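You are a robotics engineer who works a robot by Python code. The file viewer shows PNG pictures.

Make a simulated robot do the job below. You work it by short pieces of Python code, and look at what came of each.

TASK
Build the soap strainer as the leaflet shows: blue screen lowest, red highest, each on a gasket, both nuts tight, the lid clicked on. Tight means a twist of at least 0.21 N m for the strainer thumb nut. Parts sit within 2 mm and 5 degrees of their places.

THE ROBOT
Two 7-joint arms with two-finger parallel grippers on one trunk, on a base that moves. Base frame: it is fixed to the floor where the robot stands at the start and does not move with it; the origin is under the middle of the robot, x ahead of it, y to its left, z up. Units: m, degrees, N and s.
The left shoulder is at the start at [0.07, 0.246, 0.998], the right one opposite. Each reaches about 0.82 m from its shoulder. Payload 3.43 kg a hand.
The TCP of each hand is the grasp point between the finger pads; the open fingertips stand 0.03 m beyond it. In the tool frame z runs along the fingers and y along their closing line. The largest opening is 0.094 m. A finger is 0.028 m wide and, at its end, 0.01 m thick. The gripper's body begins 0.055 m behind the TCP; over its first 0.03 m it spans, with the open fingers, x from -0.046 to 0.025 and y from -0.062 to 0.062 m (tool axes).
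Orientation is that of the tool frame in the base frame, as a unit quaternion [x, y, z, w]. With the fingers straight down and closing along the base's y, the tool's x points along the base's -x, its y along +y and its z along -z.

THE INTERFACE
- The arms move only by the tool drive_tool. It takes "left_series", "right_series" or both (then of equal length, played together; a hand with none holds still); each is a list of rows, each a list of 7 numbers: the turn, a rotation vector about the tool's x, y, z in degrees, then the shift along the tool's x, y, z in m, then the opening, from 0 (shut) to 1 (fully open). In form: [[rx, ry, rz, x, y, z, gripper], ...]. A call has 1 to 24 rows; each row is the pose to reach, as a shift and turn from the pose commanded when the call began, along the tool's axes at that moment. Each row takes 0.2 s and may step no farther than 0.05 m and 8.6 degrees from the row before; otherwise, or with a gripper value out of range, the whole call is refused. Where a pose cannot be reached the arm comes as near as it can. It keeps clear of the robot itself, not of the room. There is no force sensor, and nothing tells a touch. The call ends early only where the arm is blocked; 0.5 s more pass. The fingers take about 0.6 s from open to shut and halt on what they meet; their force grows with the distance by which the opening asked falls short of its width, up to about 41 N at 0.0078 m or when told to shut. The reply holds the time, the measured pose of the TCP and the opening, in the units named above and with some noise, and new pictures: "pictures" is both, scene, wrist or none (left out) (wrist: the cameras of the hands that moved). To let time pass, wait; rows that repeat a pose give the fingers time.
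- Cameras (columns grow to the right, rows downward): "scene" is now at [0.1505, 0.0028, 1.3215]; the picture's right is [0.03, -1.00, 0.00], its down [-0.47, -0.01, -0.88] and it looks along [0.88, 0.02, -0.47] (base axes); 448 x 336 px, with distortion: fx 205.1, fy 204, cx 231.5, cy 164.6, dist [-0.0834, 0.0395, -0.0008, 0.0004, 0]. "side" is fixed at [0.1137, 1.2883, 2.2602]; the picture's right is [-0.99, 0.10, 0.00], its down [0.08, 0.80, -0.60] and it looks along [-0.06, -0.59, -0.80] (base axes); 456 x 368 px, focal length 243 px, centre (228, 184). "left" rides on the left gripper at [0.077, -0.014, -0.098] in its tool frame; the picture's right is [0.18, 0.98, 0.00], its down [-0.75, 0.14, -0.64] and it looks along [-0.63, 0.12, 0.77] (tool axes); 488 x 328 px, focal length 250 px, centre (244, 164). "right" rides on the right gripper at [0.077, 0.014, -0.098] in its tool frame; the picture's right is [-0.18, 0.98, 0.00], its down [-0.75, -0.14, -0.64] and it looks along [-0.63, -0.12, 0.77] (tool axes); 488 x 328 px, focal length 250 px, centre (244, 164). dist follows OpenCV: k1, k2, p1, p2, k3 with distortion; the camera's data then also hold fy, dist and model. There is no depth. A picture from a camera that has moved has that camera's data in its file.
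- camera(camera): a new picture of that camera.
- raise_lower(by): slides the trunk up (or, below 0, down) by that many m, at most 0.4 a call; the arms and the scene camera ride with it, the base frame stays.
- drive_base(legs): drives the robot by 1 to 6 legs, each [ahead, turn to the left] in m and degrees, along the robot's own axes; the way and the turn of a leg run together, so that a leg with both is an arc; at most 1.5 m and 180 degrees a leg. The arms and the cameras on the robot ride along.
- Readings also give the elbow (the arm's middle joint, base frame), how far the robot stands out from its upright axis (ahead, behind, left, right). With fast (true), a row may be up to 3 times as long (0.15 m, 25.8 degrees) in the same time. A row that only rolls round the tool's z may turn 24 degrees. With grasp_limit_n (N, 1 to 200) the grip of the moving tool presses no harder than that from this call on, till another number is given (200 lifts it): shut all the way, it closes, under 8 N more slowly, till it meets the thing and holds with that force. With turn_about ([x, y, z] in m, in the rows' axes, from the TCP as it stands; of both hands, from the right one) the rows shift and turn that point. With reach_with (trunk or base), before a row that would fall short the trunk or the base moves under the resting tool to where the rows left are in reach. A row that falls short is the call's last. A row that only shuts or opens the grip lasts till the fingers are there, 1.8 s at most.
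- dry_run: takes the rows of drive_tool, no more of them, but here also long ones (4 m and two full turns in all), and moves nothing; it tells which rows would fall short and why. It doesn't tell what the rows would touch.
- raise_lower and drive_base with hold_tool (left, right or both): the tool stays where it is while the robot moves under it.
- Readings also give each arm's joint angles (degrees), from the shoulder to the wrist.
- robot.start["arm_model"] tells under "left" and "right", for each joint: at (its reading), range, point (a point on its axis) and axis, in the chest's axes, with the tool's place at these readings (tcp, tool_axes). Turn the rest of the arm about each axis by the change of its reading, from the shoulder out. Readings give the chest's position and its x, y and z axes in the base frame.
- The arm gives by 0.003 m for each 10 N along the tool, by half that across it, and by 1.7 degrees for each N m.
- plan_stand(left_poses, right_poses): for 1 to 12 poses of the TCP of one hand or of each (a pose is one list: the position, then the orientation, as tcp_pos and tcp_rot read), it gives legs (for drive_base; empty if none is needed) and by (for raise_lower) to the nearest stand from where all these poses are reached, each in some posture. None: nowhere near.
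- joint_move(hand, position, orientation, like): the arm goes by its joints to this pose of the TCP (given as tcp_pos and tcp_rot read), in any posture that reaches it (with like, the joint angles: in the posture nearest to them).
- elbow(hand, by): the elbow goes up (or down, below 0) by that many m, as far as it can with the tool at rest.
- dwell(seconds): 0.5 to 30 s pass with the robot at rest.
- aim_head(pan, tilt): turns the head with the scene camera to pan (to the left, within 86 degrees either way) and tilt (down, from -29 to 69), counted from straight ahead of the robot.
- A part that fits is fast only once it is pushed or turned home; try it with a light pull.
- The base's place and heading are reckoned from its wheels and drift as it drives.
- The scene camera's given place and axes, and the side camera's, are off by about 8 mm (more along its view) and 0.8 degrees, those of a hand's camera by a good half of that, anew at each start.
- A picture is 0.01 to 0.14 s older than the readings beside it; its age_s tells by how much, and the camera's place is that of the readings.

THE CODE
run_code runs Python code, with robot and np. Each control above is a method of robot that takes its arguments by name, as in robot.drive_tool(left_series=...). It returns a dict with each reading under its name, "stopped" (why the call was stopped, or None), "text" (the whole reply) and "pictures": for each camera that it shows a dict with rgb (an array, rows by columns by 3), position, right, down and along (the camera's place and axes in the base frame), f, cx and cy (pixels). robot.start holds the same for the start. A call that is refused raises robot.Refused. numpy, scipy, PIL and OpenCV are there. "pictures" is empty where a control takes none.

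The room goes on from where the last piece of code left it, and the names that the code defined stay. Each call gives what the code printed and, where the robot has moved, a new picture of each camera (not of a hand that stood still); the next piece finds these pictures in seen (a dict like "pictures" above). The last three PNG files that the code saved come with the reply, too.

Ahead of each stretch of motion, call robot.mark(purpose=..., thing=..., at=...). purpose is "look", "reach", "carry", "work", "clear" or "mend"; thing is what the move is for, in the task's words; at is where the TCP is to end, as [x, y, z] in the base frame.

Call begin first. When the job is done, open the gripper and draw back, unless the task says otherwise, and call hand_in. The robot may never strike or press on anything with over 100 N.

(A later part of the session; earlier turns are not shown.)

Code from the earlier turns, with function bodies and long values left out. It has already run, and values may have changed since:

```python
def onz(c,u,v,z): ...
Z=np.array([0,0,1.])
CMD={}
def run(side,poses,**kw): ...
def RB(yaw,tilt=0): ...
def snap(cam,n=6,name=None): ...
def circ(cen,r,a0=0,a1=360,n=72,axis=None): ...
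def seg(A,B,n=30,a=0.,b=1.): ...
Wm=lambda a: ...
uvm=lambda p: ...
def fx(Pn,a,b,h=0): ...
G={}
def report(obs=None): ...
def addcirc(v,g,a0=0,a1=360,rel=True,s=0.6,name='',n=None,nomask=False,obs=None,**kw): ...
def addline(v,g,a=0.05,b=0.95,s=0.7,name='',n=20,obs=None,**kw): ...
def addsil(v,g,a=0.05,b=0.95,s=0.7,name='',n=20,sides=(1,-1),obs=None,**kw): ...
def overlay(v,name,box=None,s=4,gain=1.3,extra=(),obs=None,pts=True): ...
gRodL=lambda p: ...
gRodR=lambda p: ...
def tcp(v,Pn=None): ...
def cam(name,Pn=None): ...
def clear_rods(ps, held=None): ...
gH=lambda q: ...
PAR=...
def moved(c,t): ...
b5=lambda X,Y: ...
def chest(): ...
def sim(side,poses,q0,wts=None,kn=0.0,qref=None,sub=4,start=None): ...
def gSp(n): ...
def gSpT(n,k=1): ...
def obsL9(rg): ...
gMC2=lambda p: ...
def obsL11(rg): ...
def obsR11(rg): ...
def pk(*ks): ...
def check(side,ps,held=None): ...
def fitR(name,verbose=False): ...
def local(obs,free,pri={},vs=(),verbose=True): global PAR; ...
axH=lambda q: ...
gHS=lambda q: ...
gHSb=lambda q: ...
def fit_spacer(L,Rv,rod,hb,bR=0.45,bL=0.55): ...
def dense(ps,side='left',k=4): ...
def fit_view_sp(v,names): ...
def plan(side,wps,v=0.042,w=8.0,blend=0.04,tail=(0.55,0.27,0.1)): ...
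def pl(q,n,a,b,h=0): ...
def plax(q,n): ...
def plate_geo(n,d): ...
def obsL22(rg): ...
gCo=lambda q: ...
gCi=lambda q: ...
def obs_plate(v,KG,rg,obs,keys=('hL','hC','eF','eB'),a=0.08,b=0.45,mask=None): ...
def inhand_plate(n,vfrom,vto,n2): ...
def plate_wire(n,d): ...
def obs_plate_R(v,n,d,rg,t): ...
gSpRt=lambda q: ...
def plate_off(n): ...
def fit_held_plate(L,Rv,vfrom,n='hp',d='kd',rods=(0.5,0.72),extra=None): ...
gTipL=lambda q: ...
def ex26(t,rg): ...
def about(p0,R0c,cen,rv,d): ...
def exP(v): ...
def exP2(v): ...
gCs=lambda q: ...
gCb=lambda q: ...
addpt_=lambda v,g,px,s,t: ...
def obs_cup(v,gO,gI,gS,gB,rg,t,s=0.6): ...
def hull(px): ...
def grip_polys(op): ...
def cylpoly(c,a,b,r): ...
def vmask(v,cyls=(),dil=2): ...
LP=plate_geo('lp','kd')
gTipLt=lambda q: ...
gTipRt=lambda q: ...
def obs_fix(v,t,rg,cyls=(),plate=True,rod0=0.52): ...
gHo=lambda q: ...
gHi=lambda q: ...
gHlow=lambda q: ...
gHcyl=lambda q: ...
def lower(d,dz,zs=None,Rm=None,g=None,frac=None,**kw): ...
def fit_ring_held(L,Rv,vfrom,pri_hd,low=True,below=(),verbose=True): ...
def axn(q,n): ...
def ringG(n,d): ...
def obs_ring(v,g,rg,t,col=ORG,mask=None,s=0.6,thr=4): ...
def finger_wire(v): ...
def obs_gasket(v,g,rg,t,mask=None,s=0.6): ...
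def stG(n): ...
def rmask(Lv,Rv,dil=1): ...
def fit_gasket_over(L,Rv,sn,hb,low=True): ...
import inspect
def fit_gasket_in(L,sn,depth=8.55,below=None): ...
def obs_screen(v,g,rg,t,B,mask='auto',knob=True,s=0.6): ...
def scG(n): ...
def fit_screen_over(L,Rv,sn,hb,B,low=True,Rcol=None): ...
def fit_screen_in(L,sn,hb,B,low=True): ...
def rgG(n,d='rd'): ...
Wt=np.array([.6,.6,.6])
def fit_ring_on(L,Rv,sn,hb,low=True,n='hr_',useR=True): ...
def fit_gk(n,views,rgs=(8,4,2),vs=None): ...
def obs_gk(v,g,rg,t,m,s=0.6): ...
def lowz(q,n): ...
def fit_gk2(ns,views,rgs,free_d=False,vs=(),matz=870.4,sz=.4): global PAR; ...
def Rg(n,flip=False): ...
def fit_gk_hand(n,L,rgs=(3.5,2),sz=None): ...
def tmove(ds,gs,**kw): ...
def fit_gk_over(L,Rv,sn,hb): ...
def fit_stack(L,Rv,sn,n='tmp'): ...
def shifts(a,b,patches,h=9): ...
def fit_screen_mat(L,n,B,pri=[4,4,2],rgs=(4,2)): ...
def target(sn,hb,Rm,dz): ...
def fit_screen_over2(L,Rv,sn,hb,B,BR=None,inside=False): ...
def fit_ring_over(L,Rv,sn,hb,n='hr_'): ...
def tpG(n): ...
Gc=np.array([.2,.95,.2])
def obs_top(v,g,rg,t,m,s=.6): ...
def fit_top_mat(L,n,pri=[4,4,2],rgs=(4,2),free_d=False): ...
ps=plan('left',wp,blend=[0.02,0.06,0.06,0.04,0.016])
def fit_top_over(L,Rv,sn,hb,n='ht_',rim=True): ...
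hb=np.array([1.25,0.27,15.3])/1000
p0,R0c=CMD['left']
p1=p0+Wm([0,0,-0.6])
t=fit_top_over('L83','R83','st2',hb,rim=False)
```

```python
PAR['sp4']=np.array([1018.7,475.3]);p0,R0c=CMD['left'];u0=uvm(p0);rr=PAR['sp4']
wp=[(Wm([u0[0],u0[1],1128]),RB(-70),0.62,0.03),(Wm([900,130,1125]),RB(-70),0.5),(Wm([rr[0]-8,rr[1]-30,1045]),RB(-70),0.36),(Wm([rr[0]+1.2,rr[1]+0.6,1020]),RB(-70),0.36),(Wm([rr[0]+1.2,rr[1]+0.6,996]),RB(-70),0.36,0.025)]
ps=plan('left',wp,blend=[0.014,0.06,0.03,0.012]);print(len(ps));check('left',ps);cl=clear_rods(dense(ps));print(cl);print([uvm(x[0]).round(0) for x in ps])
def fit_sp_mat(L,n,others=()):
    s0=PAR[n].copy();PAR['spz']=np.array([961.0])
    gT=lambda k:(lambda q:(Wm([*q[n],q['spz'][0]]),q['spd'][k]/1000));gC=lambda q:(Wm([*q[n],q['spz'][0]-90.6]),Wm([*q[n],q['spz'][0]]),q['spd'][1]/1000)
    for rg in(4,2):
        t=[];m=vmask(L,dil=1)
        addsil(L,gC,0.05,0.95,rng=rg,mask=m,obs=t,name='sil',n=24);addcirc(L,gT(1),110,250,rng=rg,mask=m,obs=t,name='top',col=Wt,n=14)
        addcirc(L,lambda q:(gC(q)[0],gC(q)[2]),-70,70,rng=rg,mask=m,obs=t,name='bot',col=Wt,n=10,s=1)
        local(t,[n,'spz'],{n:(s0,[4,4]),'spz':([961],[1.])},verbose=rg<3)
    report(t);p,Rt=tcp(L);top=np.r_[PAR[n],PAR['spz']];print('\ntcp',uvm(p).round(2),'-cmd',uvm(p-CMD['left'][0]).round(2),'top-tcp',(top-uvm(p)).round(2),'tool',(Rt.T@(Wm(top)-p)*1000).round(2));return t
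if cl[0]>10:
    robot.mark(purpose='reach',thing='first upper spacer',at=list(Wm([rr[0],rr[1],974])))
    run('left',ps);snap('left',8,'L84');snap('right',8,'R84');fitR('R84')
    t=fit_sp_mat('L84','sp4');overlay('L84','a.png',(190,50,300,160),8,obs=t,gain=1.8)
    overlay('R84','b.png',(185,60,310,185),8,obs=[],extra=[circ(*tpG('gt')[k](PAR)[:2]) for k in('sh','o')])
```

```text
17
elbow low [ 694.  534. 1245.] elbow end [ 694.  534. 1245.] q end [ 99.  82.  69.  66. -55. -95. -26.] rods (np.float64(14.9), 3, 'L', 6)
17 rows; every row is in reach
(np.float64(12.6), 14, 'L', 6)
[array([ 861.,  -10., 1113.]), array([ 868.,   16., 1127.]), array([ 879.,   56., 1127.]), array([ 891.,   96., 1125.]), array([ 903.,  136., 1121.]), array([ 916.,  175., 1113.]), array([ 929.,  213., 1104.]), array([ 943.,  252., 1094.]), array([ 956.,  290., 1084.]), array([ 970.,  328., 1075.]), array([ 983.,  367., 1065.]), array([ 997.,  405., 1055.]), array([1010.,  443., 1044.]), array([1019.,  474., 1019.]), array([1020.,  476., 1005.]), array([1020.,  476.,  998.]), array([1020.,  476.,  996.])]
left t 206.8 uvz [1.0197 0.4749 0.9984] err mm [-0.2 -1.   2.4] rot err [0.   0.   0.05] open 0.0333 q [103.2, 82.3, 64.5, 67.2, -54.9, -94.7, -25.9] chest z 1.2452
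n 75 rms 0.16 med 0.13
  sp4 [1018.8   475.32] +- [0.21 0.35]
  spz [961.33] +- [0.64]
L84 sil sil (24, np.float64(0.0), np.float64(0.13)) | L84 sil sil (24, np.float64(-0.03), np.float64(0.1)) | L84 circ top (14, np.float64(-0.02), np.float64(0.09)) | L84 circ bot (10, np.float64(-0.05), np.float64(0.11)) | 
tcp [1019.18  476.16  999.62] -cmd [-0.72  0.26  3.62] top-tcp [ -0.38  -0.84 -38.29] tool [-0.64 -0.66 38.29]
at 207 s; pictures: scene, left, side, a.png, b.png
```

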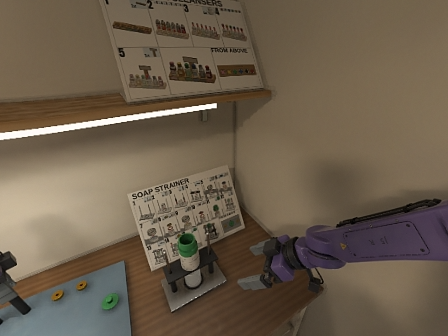

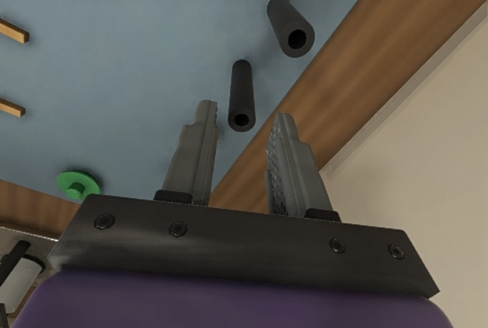

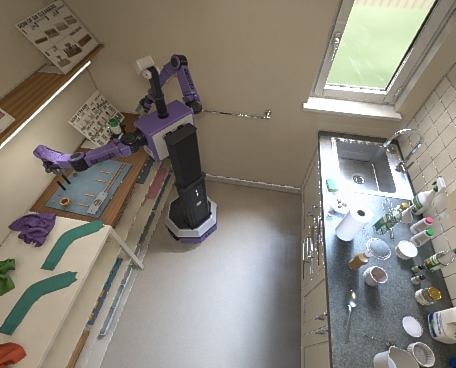

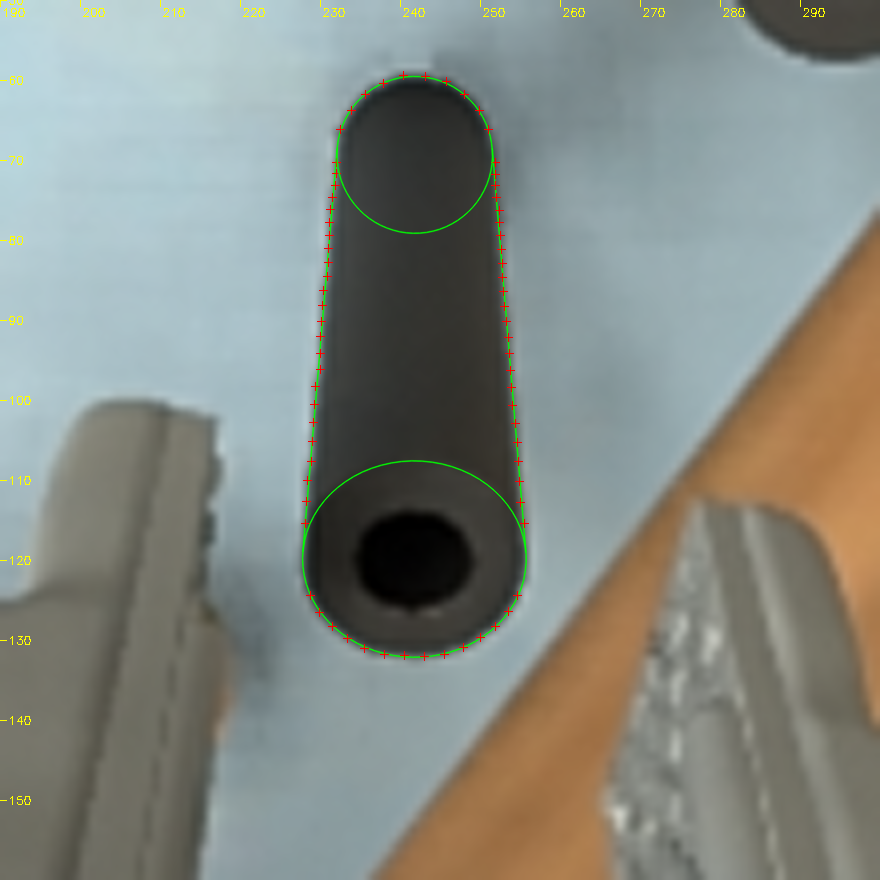

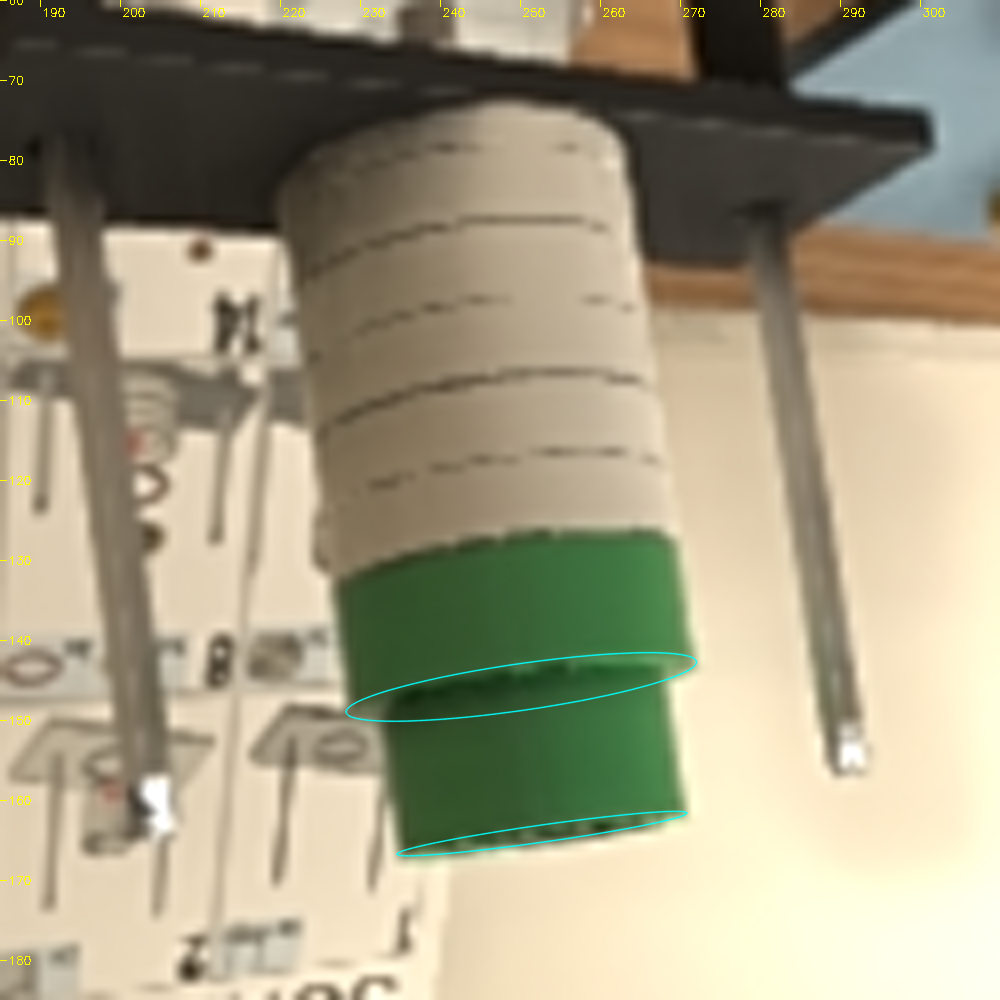

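```python
tmove([(-0.6,-0.7,14),(-0.6,-0.7,28),(-0.6,-0.7,33),(-0.6,-0.7,33)],[0.34,0.31,0.29,0.0],grasp_limit_n=20)
snap('left',8,'L85');t=fit_sp_mat('L85','sp4');overlay('L85','a.png',(190,60,300,180),8,obs=t,gain=1.8)
p,Rt=tcp('L85');hb=Rt.T@(Wm([*PAR['sp4'],PAR['spz'][0]-90.6])-p);print(hb*1000)
tipR=uvm(G['rRt'](PAR));tipL=uvm(G['rLt'](PAR));print(tipR,tipL)
p0,R0c=CMD['left'];tg=tipR-uvm(RB(-70)@hb)+[0.4,0.3,6-3.8];print(tg)
wp=[(p0+Z*0.055,R0c,0.0,0.022),(Wm([930,330,1100]),RB(-70),0.0),(Wm([815,130,1165]),RB(-70),0.0),(Wm([800,-10,1188]),RB(-70),0.0),(Wm([tg[0]-4,tg[1]+4,1190]),RB(-70),0.0,0.03),(Wm(tg),RB(-70),0.0,0.02)]
ps=plan('left',wp,blend=[0.012,0.06,0.06,0.04,0.008]);print(len(ps));check('left',ps,9);print([uvm(x[0]).round(0) for x in ps])
```

```text
left t 208.6 uvz [1.0182 0.4734 0.9655] err mm [-1.3 -1.7  2.5] rot err [-0.    0.16  0.05] open 0.016 q [99.8, 80.7, 62.3, 65.7, -54.8, -88.6, -28.9] chest z 1.2415
n 38 rms 0.23 med 0.14
  sp4 [1017.55  475.45] +- [0.26 0.4 ]
  spz [961.78] +- [0.67]
L85 sil sil (9, np.float64(0.03), np.float64(0.12)) | L85 sil sil (13, np.float64(-0.04), np.float64(0.1)) | L85 circ top (3, np.float64(-0.11), np.float64(0.17)) | L85 circ bot (10, np.float64(-0.1), np.float64(0.14)) | 
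tcp [1017.54  475.06  966.21] -cmd [-1.9  -0.04  3.21] top-tcp [ 0.01  0.39 -4.43] tool [0.37 0.15 4.43]
[ 0.4528  0.3032 95.0279]
[ 862.8063  -76.3033 1078.9082] [ 856.8958   59.6116 1078.9082]
[ 863.0763  -76.5325 1176.1361]
22
elbow low [ 697.  531. 1242.] elbow end [ 746.  237. 1335.] q end [ 110.   17.   77.   61.  -32. -115.   42.] rods (np.float64(63.8), 21, 'R', 6)
22 rows; every row is in reach
[array([1019.,  475.,  975.]), array([1019.,  475.,  997.]), array([1017.,  471., 1019.]), array([ 997.,  439., 1038.]), array([ 977.,  407., 1056.]), array([ 958.,  375., 1075.]), array([ 938.,  342., 1091.]), array([ 918.,  309., 1106.]), array([ 898.,  274., 1118.]), array([ 878.,  239., 1130.]), array([ 858.,  204., 1141.]), array([ 838.,  169., 1152.]), array([ 822.,  132., 1162.]), array([ 812.,   92., 1171.]), array([ 807.,   52., 1178.]), array([ 804.,   10., 1184.]), array([ 815.,  -23., 1188.]), array([ 834.,  -46., 1189.]), array([ 854.,  -67., 1190.]), array([ 861.,  -75., 1183.]), array([ 863.,  -76., 1178.]), array([ 863.,  -77., 1176.])]
at 209 s; pictures: scene, left, side, a.png
```

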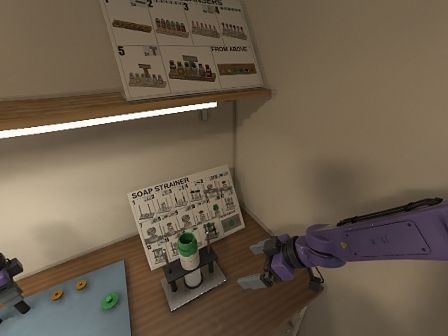

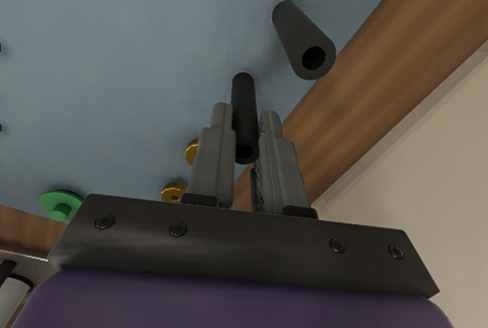

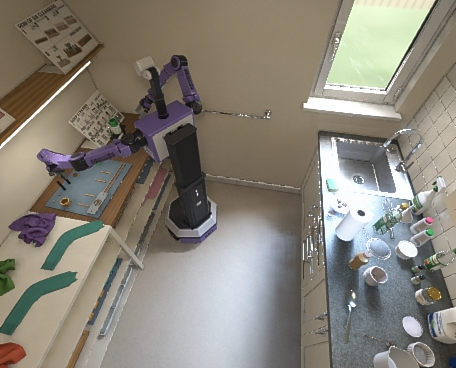

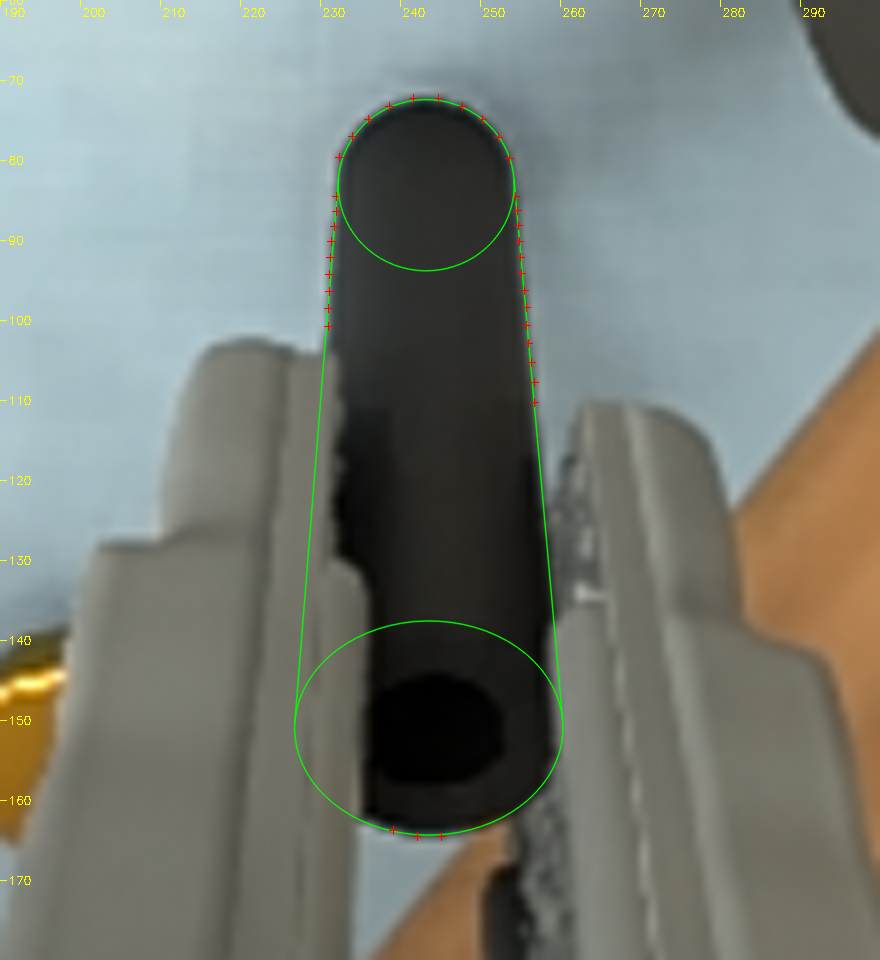

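```python
print([ (j['range']) for j in robot.start['arm_model']['left']['joints']] if 'joints' in robot.start['arm_model']['left'] else robot.start['arm_model']['left'].keys())
robot.mark(purpose='carry',thing='upper spacer onto the right rod',at=list(ps[-1][0]+Wm([0,0,-113])))
run('left',ps);snap('left',8,'L86');snap('right',8,'R86');fitR('R86')
p,Rt=tcp('L86');PAR['h']=uvm(p+Rt@hb);PAR['ht']=np.zeros(2);PAR['hr']=np.array([8.85])
ex=[circ(*gHSb(PAR)[:2]),seg(G['rRb'](PAR),G['rRt'](PAR)),circ(G['rRt'](PAR),.00285),circ(*tpG('gt')['o'](PAR)[:2]),circ(G['rLt'](PAR),.00285)]
overlay('L86','a.png',(170,0,330,170),6,obs=[],extra=ex,gain=1.5);overlay('R86','b.png',(175,130,255,240),9,obs=[],extra=ex)
```

```text
dict_keys(['at', 'range', 'point', 'axis', 'slides', 'tcp', 'tool_axes'])
left t 213.4 uvz [ 0.8623 -0.0782  1.179 ] err mm [-0.8 -1.7  2.9] rot err [-0.08  0.08 -0.11] open 0.016 q [108.1, 17.4, 81.2, 61.5, -33.9, -117.2, 44.6] chest z 1.2454
at 213 s; pictures: scene, left, side, a.png, b.png
```

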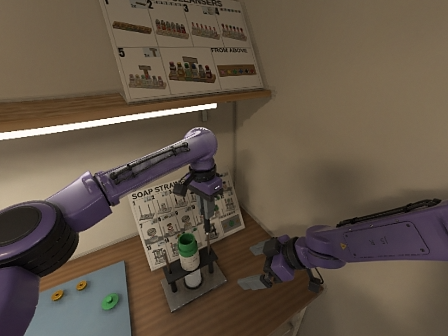

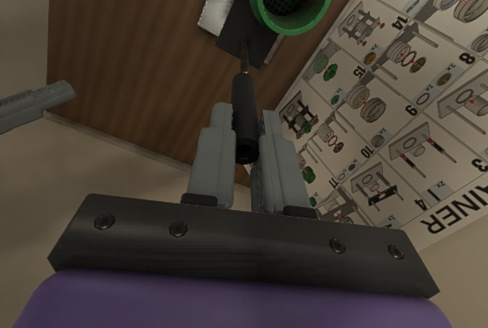

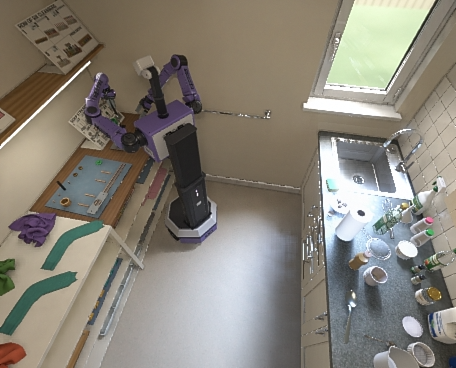

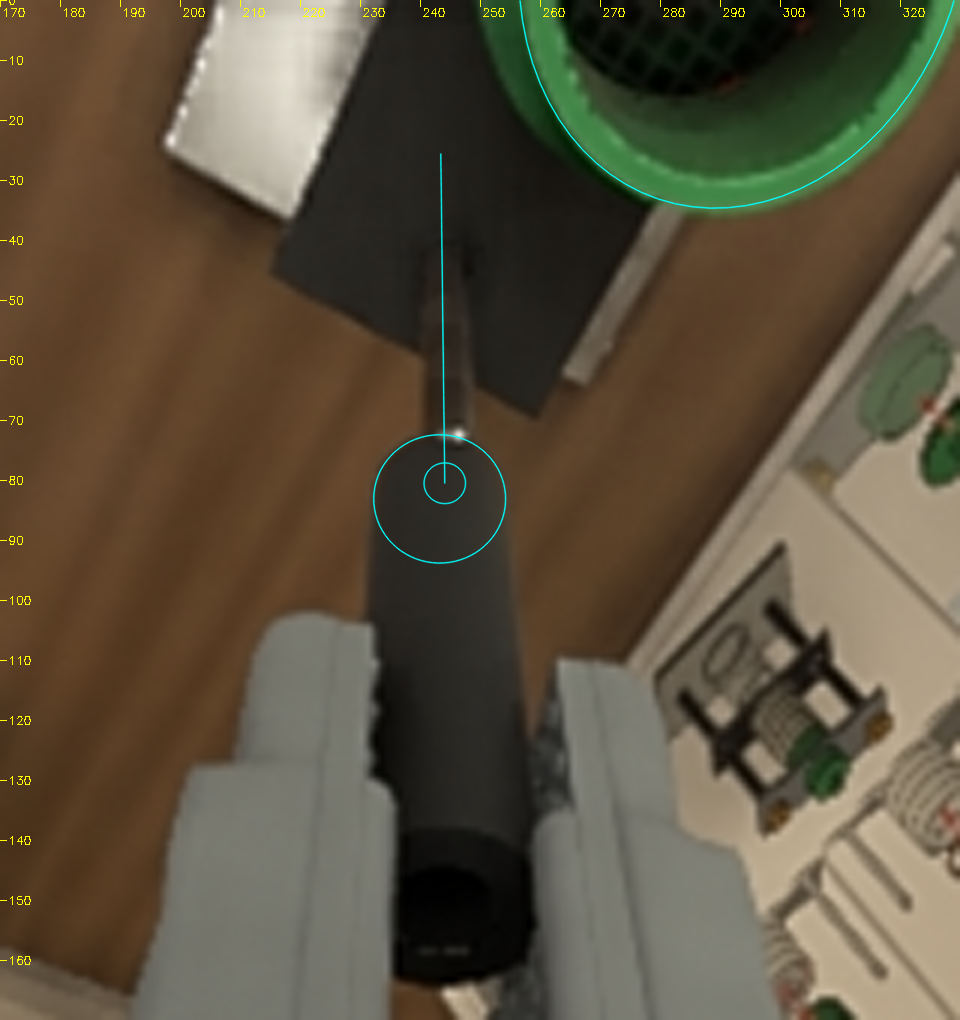

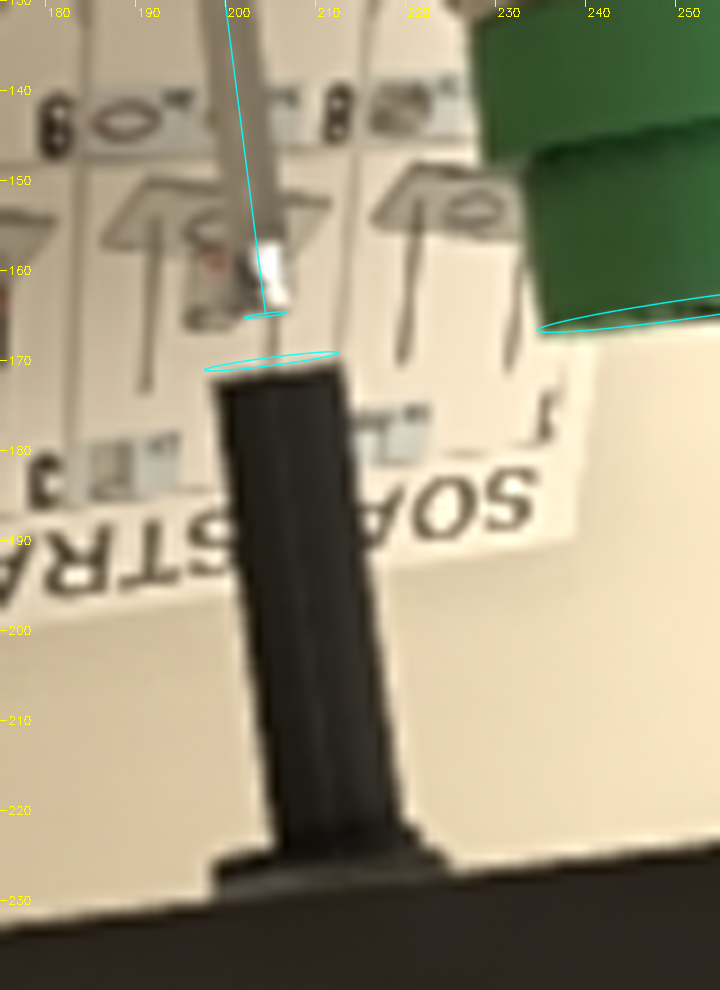

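```python
print(robot.start['arm_model']['left']['range'])
def extra_rod(L,rod,rg=2.5):
    t=[];c=cam(L);gRod={'R':gRodR,'L':gRodL}[rod];g=tpG('gt')
    spc=(*gHS(PAR)[:2],.0095);stack=(Wm([860,-8.3,971]),Wm([860,-8.3,1060.5]),.030);neck=(Wm([860,-8.3,1060]),Wm([860,-8.3,1085]),.025)
    rodm=[(fx(PAR,0,s_*68,97),fx(PAR,0,s_*68,206),.0045) for s_ in(1,-1)]
    m=vmask(L,[spc,stack,neck],1);m2=vmask(L,[spc,stack,neck]+rodm,1)
    addsil(L,gRod,0.52,0.95,rng=min(rg,2),mask=m,obs=t,name='rod',n=24,thr=2,s=.8)
    for k in LP:
        if k in('eF','eB','eR','eL'): addline(L,LP[k],0.02,0.98,rng=rg,mask=m2,obs=t,name=k,n=40,thr=3)
    addcirc(L,g['i'],100,260,rng=rg,mask=vmask(L,[spc],1),obs=t,name='gi',mode='ridge',n=24,s=1.5,thr=2)
    addcirc(L,g['o'],110,250,rng=rg,mask=vmask(L,[spc],1),obs=t,name='go',col=-Gc,n=24,s=1)
    return t
print(LP.keys())
for it in range(2):
    EXTRA=extra_rod('L86','R',3-it);t=fit_spacer('L86','R86','R',hb,bR=0.6,bL=0.4)
overlay('L86','a.png',(190,0,330,130),7,obs=t,gain=1.5);overlay('R86','b.png',(175,130,255,240),9,obs=t,pts=False,extra=[circ(G['rRt'](PAR),.00285),seg(G['rRb'](PAR),G['rRt'](PAR))])
```

```text
[[-66.0, 170.0], [-23.0, 147.0], [-147.0, 147.0], [2.0, 144.0], [-164.0, 164.0], [-164.0, 164.0], [-172.0, 172.0]]
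dict_keys(['hL', 'hR', 'hC', 'hCb', 'eF', 'eB', 'eR'])
n 243 rms 0.46 med 0.22
  h [ 860.94  -76.22 1086.13] +- [0.22 0.21 0.55]
  hr [8.63] +- [0.07]
  ht [ 5.85 -3.87] +- [7.03 6.73]
  dL86 [-0.66 -0.54 -0.18 -0.03  0.03 -0.07] +- [0.41 0.4  0.5  0.07 0.08 0.11]
L86 sil sp (24, np.float64(-0.04), np.float64(0.27)) | L86 sil sp (24, np.float64(0.02), np.float64(0.15)) | L86 circ spb (14, np.float64(-0.13), np.float64(0.28)) | R86 sil sp (20, np.float64(-0.0), np.float64(0.18)) | R86 sil sp (19, np.float64(0.1), np.float64(0.1)) | R86 line end (8, np.float64(0.42), np.float64(0.1)) | L86 sil rod (21, np.float64(0.25), np.float64(0.55)) | L86 sil rod (21, np.float64(0.22), np.float64(0.62)) | L86 line eF (11, np.float64(-0.22), np.float64(0.16)) | L86 line eB (10, np.float64(0.23), np.float64(0.16)) | L86 line eR (29, np.float64(-0.08), np.float64(0.14)) | L86 circ gi (15, np.float64(-0.5), np.float64(0.38)) | L86 circ go (16, np.float64(-0.34), np.float64(0.15)) | 
bottom - tip [-1.87  0.09  7.22] top - rod [-1.34 -0.26 97.82]
in hand [ 0.8801  0.022  93.9158]
n 239 rms 0.43 med 0.22
  h [ 860.95  -76.21 1086.13] +- [0.22 0.21 0.55]
  hr [8.63] +- [0.07]
  ht [ 6.   -3.83] +- [7.04 6.73]
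  dL86 [-0.64 -0.54 -0.2  -0.03  0.02 -0.08] +- [0.42 0.4  0.51 0.07 0.08 0.12]
L86 sil sp (24, np.float64(-0.04), np.float64(0.27)) | L86 sil sp (24, np.float64(0.02), np.float64(0.15)) | L86 circ spb (14, np.float64(-0.13), np.float64(0.28)) | R86 sil sp (20, np.float64(-0.0), np.float64(0.18)) | R86 sil sp (19, np.float64(0.1), np.float64(0.1)) | R86 line end (8, np.float64(0.43), np.float64(0.1)) | L86 sil rod (18, np.float64(0.13), np.float64(0.3)) | L86 sil rod (20, np.float64(0.31), np.float64(0.65)) | L86 line eF (11, np.float64(-0.21), np.float64(0.15)) | L86 line eB (10, np.float64(0.24), np.float64(0.16)) | L86 line eR (29, np.float64(-0.08), np.float64(0.15)) | L86 circ gi (15, np.float64(-0.51), np.float64(0.35)) | L86 circ go (16, np.float64(-0.33), np.float64(0.19)) | 
bottom - tip [-1.86  0.09  7.22] top - rod [-1.32 -0.26 97.82]
in hand [ 0.8758  0.0223 93.9279]
at 213 s; pictures: a.png, b.png
```

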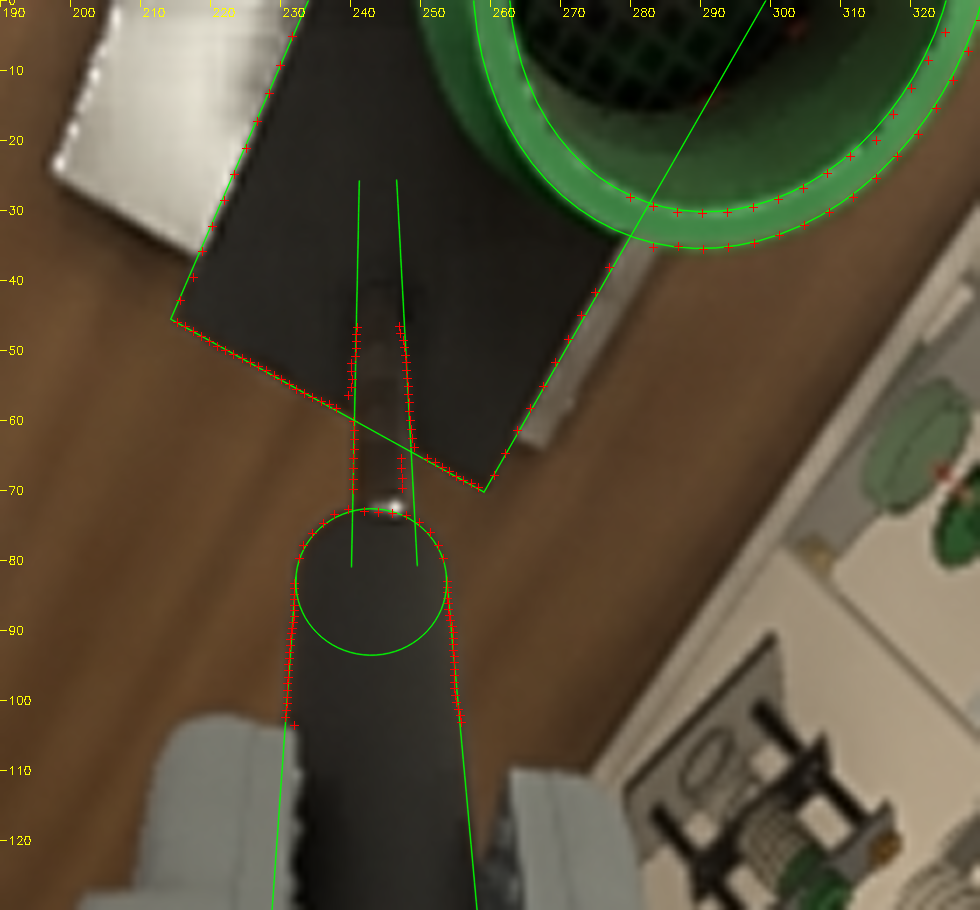

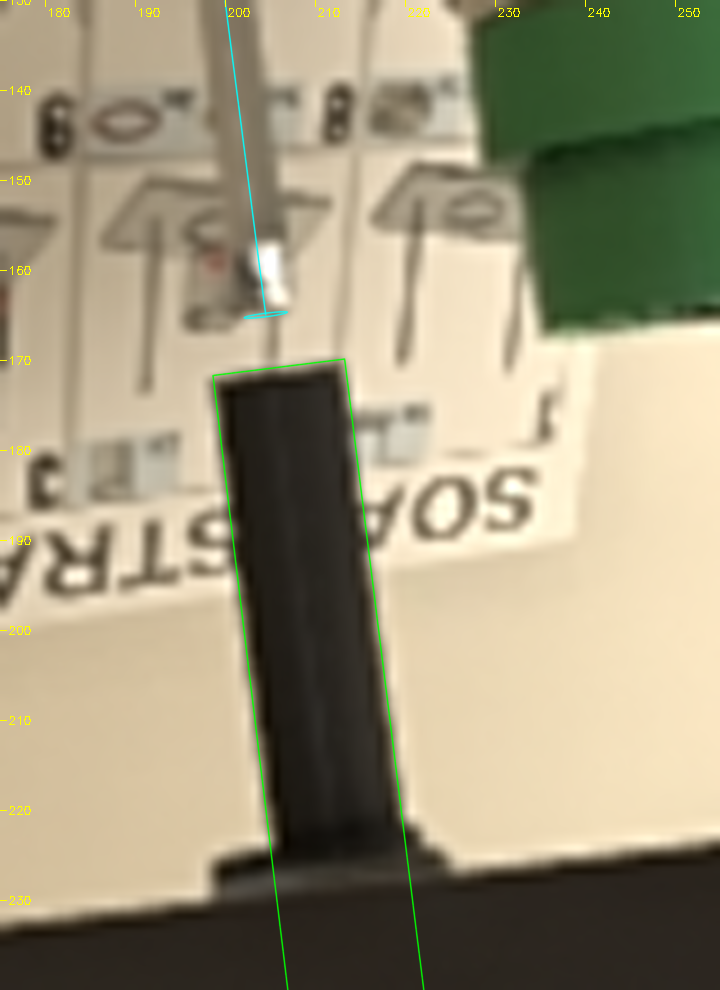

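```python
hb=np.array([0.8,0.05,94.0])/1000
lower([1.6,-0.2],4.5,[2.5])
snap('left',8,'L87');snap('right',8,'R87');fitR('R87')
p,Rt=tcp('L87');PAR['h']=uvm(p+Rt@hb)
EXTRA=extra_rod('L87','R',2.5);t=fit_spacer('L87','R87','R',hb,bR=0.6,bL=0.4)
overlay('L87','a.png',(215,30,275,100),14,obs=t,gain=1.8,pts=False);overlay('R87','b.png',(185,140,230,200),16,obs=t,pts=False,extra=[circ(G['rRt'](PAR),.00285),seg(G['rRb'](PAR),G['rRt'](PAR))])
```

```text
left t 214.1 uvz [ 0.8633 -0.0777  1.1758] err mm [-1.4 -1.   4.2] rot err [-0.09  0.24 -0.11] open 0.016 q [107.7, 17.5, 81.0, 61.3, -34.3, -116.7, 44.1] chest z 1.2454
n 240 rms 0.35 med 0.19
  h [ 862.82  -75.82 1081.8 ] +- [0.2  0.21 0.55]
  hr [8.64] +- [0.07]
  ht [ 3.71 -7.72] +- [6.82 6.76]
  dL87 [-0.11 -0.24 -0.14 -0.03  0.14 -0.  ] +- [0.41 0.36 0.48 0.06 0.1  0.08]
L87 sil sp (24, np.float64(-0.01), np.float64(0.11)) | L87 sil sp (24, np.float64(0.02), np.float64(0.16)) | L87 circ spb (14, np.float64(-0.1), np.float64(0.09)) | R87 sil sp (20, np.float64(0.01), np.float64(0.17)) | R87 sil sp (20, np.float64(0.11), np.float64(0.23)) | R87 line end (8, np.float64(0.51), np.float64(0.07)) | L87 sil rod (18, np.float64(-0.03), np.float64(0.23)) | L87 sil rod (20, np.float64(0.22), np.float64(0.49)) | L87 line eF (11, np.float64(-0.11), np.float64(0.24)) | L87 line eB (10, np.float64(0.26), np.float64(0.17)) | L87 line eR (29, np.float64(-0.03), np.float64(0.16)) | L87 circ gi (15, np.float64(-0.44), np.float64(0.42)) | L87 circ go (16, np.float64(-0.28), np.float64(0.11)) | 
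bottom - tip [0.02 0.48 2.9 ] top - rod [ 0.35 -0.22 93.49]
in hand [ 0.9327  0.0988 94.5942]
at 214 s; pictures: scene, left, side, a.png, b.png
```

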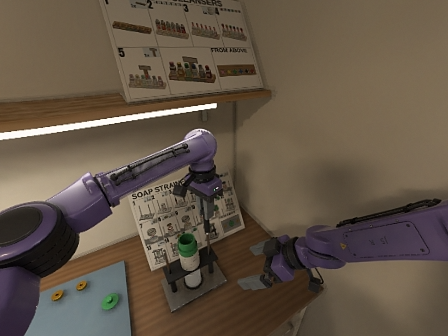

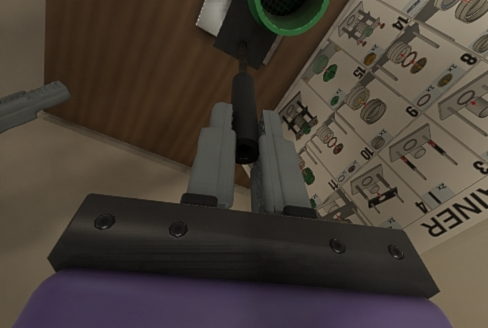

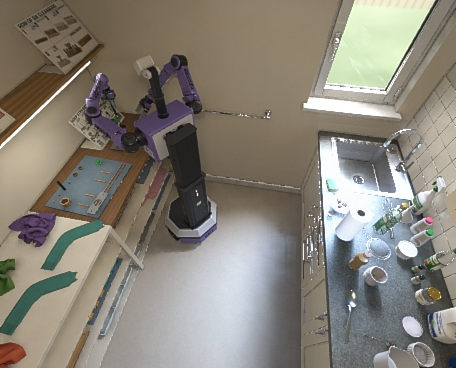

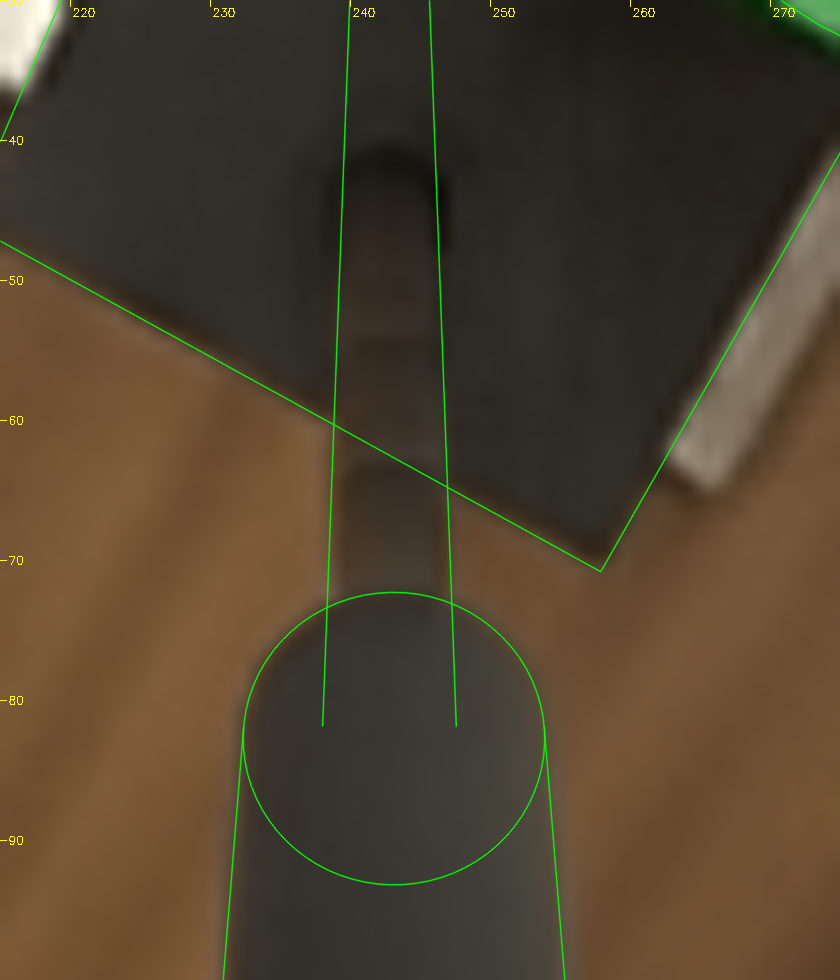

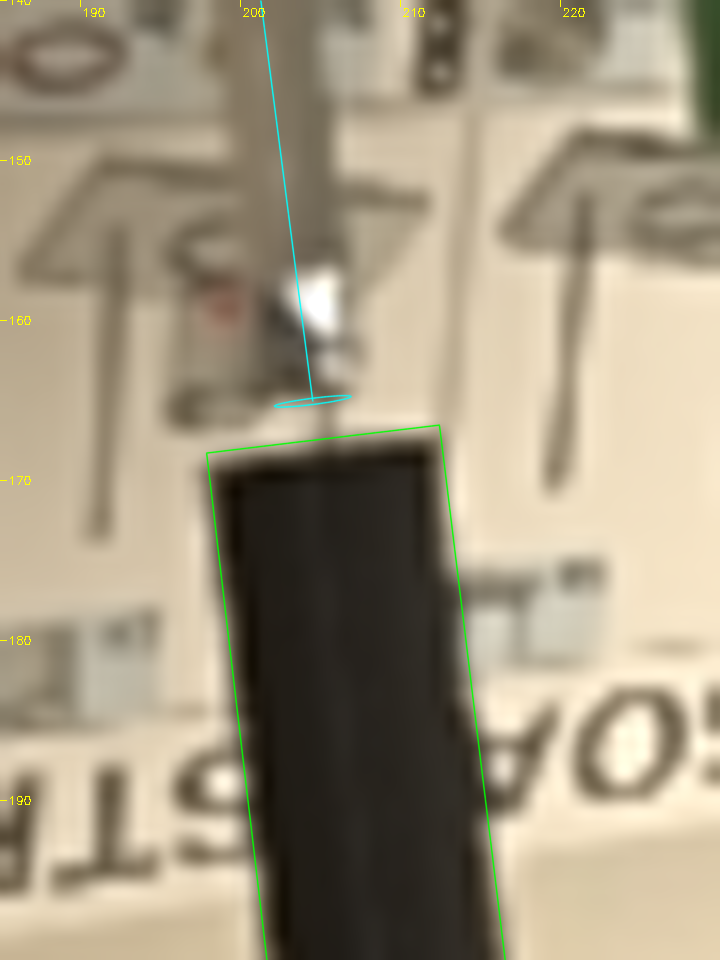

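```python
lower([0,-0.4],106,[2.5,6,11,18,28,42,58,74,88,98,103.5])
snap('left',8,'L88');snap('right',8,'R88');fitR('R88')
p,Rt=tcp('L88');PAR['h']=uvm(p+Rt@hb);print(PAR['h'],uvm(p-CMD['left'][0]))
ex=[circ(*gHSb(PAR)[:2]),circ(Wm([tipR[0],tipR[1],971]),.0088),circ(G['rRt'](PAR),.00285),circ(Wm([tipR[0],tipR[1],1061.6]),.0088)]
overlay('L88','a.png',(190,50,300,190),7,obs=[],extra=ex,gain=1.8);overlay('R88','b.png',(170,55,250,185),8,obs=[],extra=ex,gain=1.6)
```

```text
left t 216.8 uvz [ 0.8634 -0.0782  1.0695] err mm [-1.3 -1.   3.9] rot err [-0.17  0.16 -0.11] open 0.016 q [97.6, 19.7, 79.7, 66.4, -47.7, -103.5, 39.7] chest z 1.2463
[862.8495 -76.5404 976.7195] [-1.4004  0.0761  5.0845]
at 217 s; pictures: scene, left, side, a.png, b.png
```

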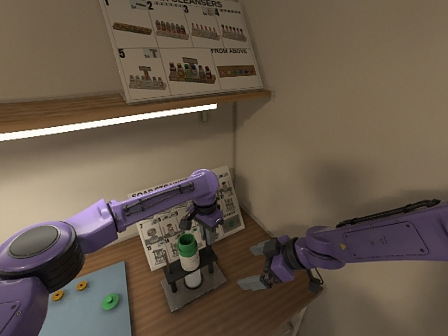

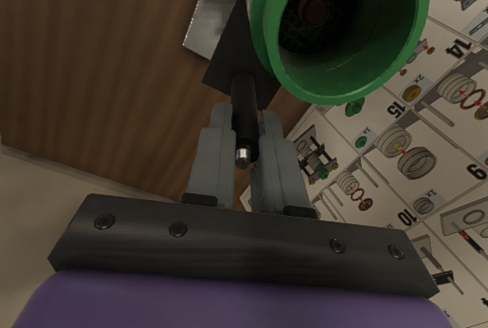

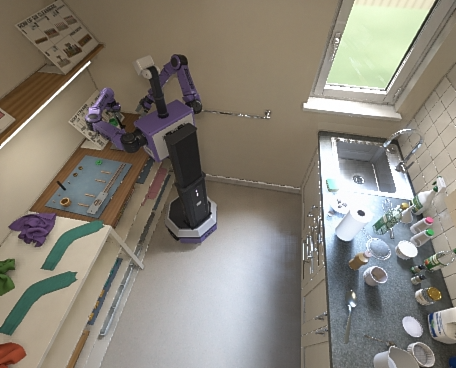

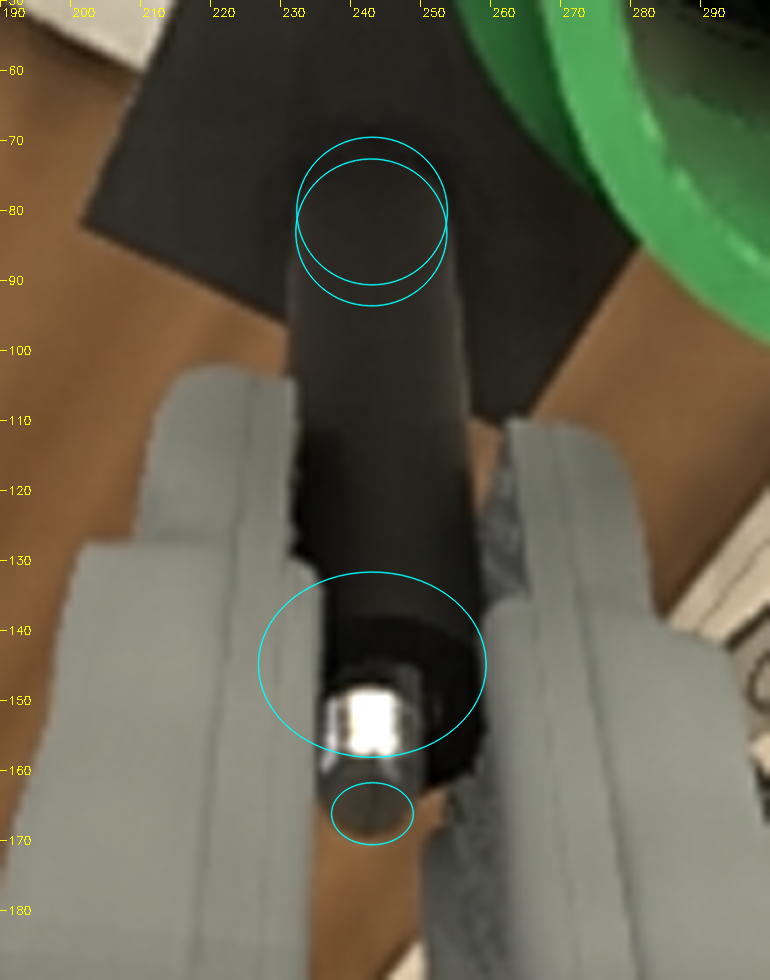

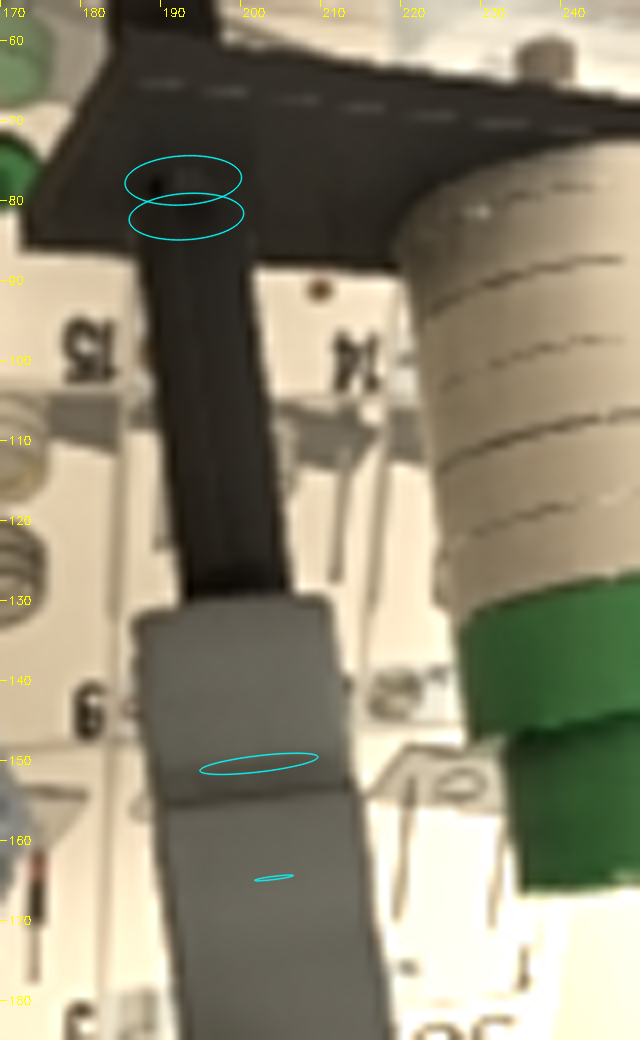

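```python
p0,R0c=CMD['left'];p1=p0+Wm([0,0,-5.0])
run('left',[(p0+Wm([0,0,-3.2]),R0c,0.0),(p1,R0c,0.0),(p1,R0c,0.32)])
snap('left',8,'L89');overlay('L89','a.png',(190,50,300,190),7,obs=[],extra=ex[1:],gain=1.8)
p0,R0c=CMD['left'];u0=uvm(p0);rr=PAR['sp3'];print(uvm(onz(cam('L84'),297,38.5,.961)),uvm(onz(cam('L85'),314.5,59,.961)),rr)
wp=[(Wm([u0[0],u0[1],1130]),RB(-70),0.32,0.033),(Wm([900,130,1128]),RB(-70),0.34),(Wm([rr[0]-8,rr[1]-30,1045]),RB(-70),0.36),(Wm([rr[0]+0.6,rr[1]-0.2,1020]),RB(-70),0.36),(Wm([rr[0]+0.6,rr[1]-0.2,996]),RB(-70),0.36,0.025)]
ps=plan('left',wp,blend=[0.014,0.06,0.03,0.012]);print(len(ps));check('left',ps);print([uvm(x[0]).round(0) for x in ps])
```

```text
left t 217.8 uvz [ 0.8641 -0.078   1.0653] err mm [-0.6 -0.8  4.7] rot err [-0.08  0.08 -0.27] open 0.0302 q [97.2, 19.5, 79.3, 66.1, -48.3, -102.8, 39.3] chest z 1.2469
[1019.1108  530.8422  961.    ] [1018.6805  530.7306  961.    ] [1019.7554  529.7777]
21
elbow low [ 690.  539. 1243.] elbow end [ 690.  539. 1243.] q end [ 94.  83.  74.  59. -54. -95. -35.] rods (np.float64(9.6), 0, 'R', 6)
21 rows; every row is in reach
[array([ 865.,  -77., 1079.]), array([ 865.,  -77., 1111.]), array([ 869.,  -54., 1130.]), array([ 876.,  -13., 1129.]), array([ 883.,   27., 1129.]), array([ 889.,   68., 1129.]), array([ 897.,  109., 1127.]), array([ 907.,  149., 1122.]), array([ 918.,  188., 1115.]), array([ 929.,  227., 1106.]), array([ 941.,  265., 1098.]), array([ 953.,  304., 1089.]), array([ 964.,  343., 1080.]), array([ 976.,  382., 1072.]), array([ 988.,  420., 1063.]), array([ 999.,  459., 1054.]), array([1011.,  497., 1044.]), array([1020.,  528., 1018.]), array([1020.,  530., 1005.]), array([1020.,  530.,  998.]), array([1020.,  530.,  996.])]
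at 218 s; pictures: scene, left, side, a.png
```

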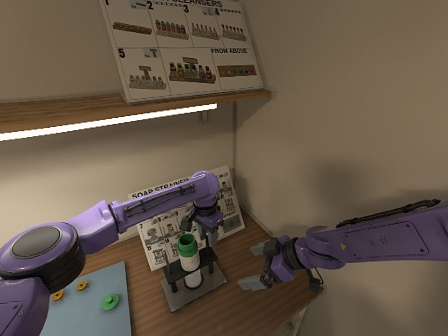

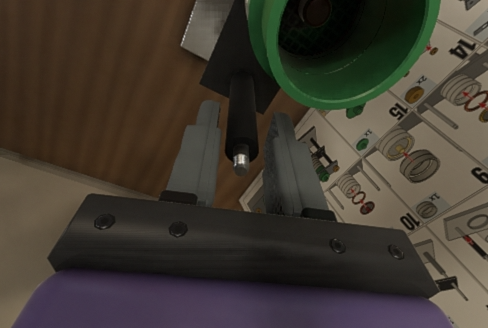

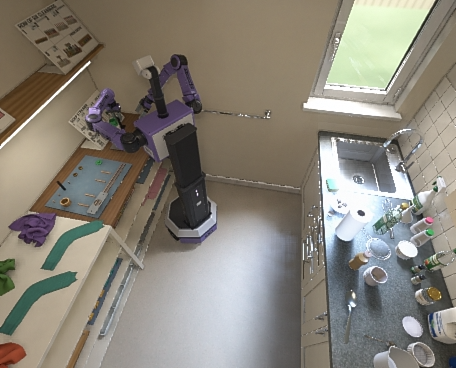

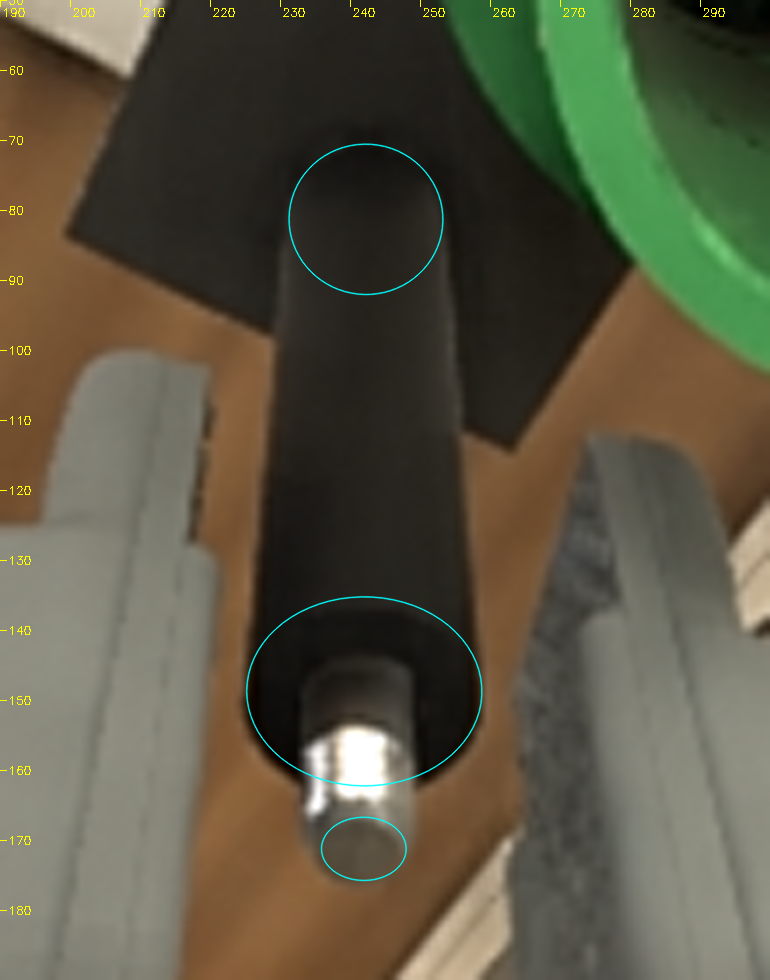

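```python
robot.mark(purpose='reach',thing='second upper spacer',at=list(Wm([rr[0],rr[1],966])))
run('left',ps);snap('left',8,'L90');snap('right',8,'R90');fitR('R90')
t=fit_sp_mat('L90','sp3');overlay('L90','a.png',(190,50,300,160),8,obs=t,gain=1.8)
overlay('R90','b.png',(175,60,310,185),8,obs=[],extra=[circ(*tpG('gt')[k](PAR)[:2]) for k in('sh','o')]+ex[1:])
```

```text
left t 222.5 uvz [1.0198 0.5273 0.9986] err mm [-0.5 -2.3  2.6] rot err [-0.08 -0.24  0.38] open 0.0333 q [99.8, 84.1, 68.6, 60.6, -54.4, -96.0, -33.0] chest z 1.2423
n 75 rms 0.15 med 0.11
  sp3 [1018.85  529.52] +- [0.21 0.33]
  spz [961.13] +- [0.63]
L90 sil sil (24, np.float64(0.05), np.float64(0.12)) | L90 sil sil (24, np.float64(-0.01), np.float64(0.11)) | L90 circ top (14, np.float64(-0.0), np.float64(0.08)) | L90 circ bot (10, np.float64(0.04), np.float64(0.07)) | 
tcp [1019.35  528.56  999.32] -cmd [-1.01 -1.02  3.32] top-tcp [ -0.5    0.96 -38.19] tool [ 1.1  -0.26 38.19]
at 222 s; pictures: scene, left, side, a.png, b.png
```

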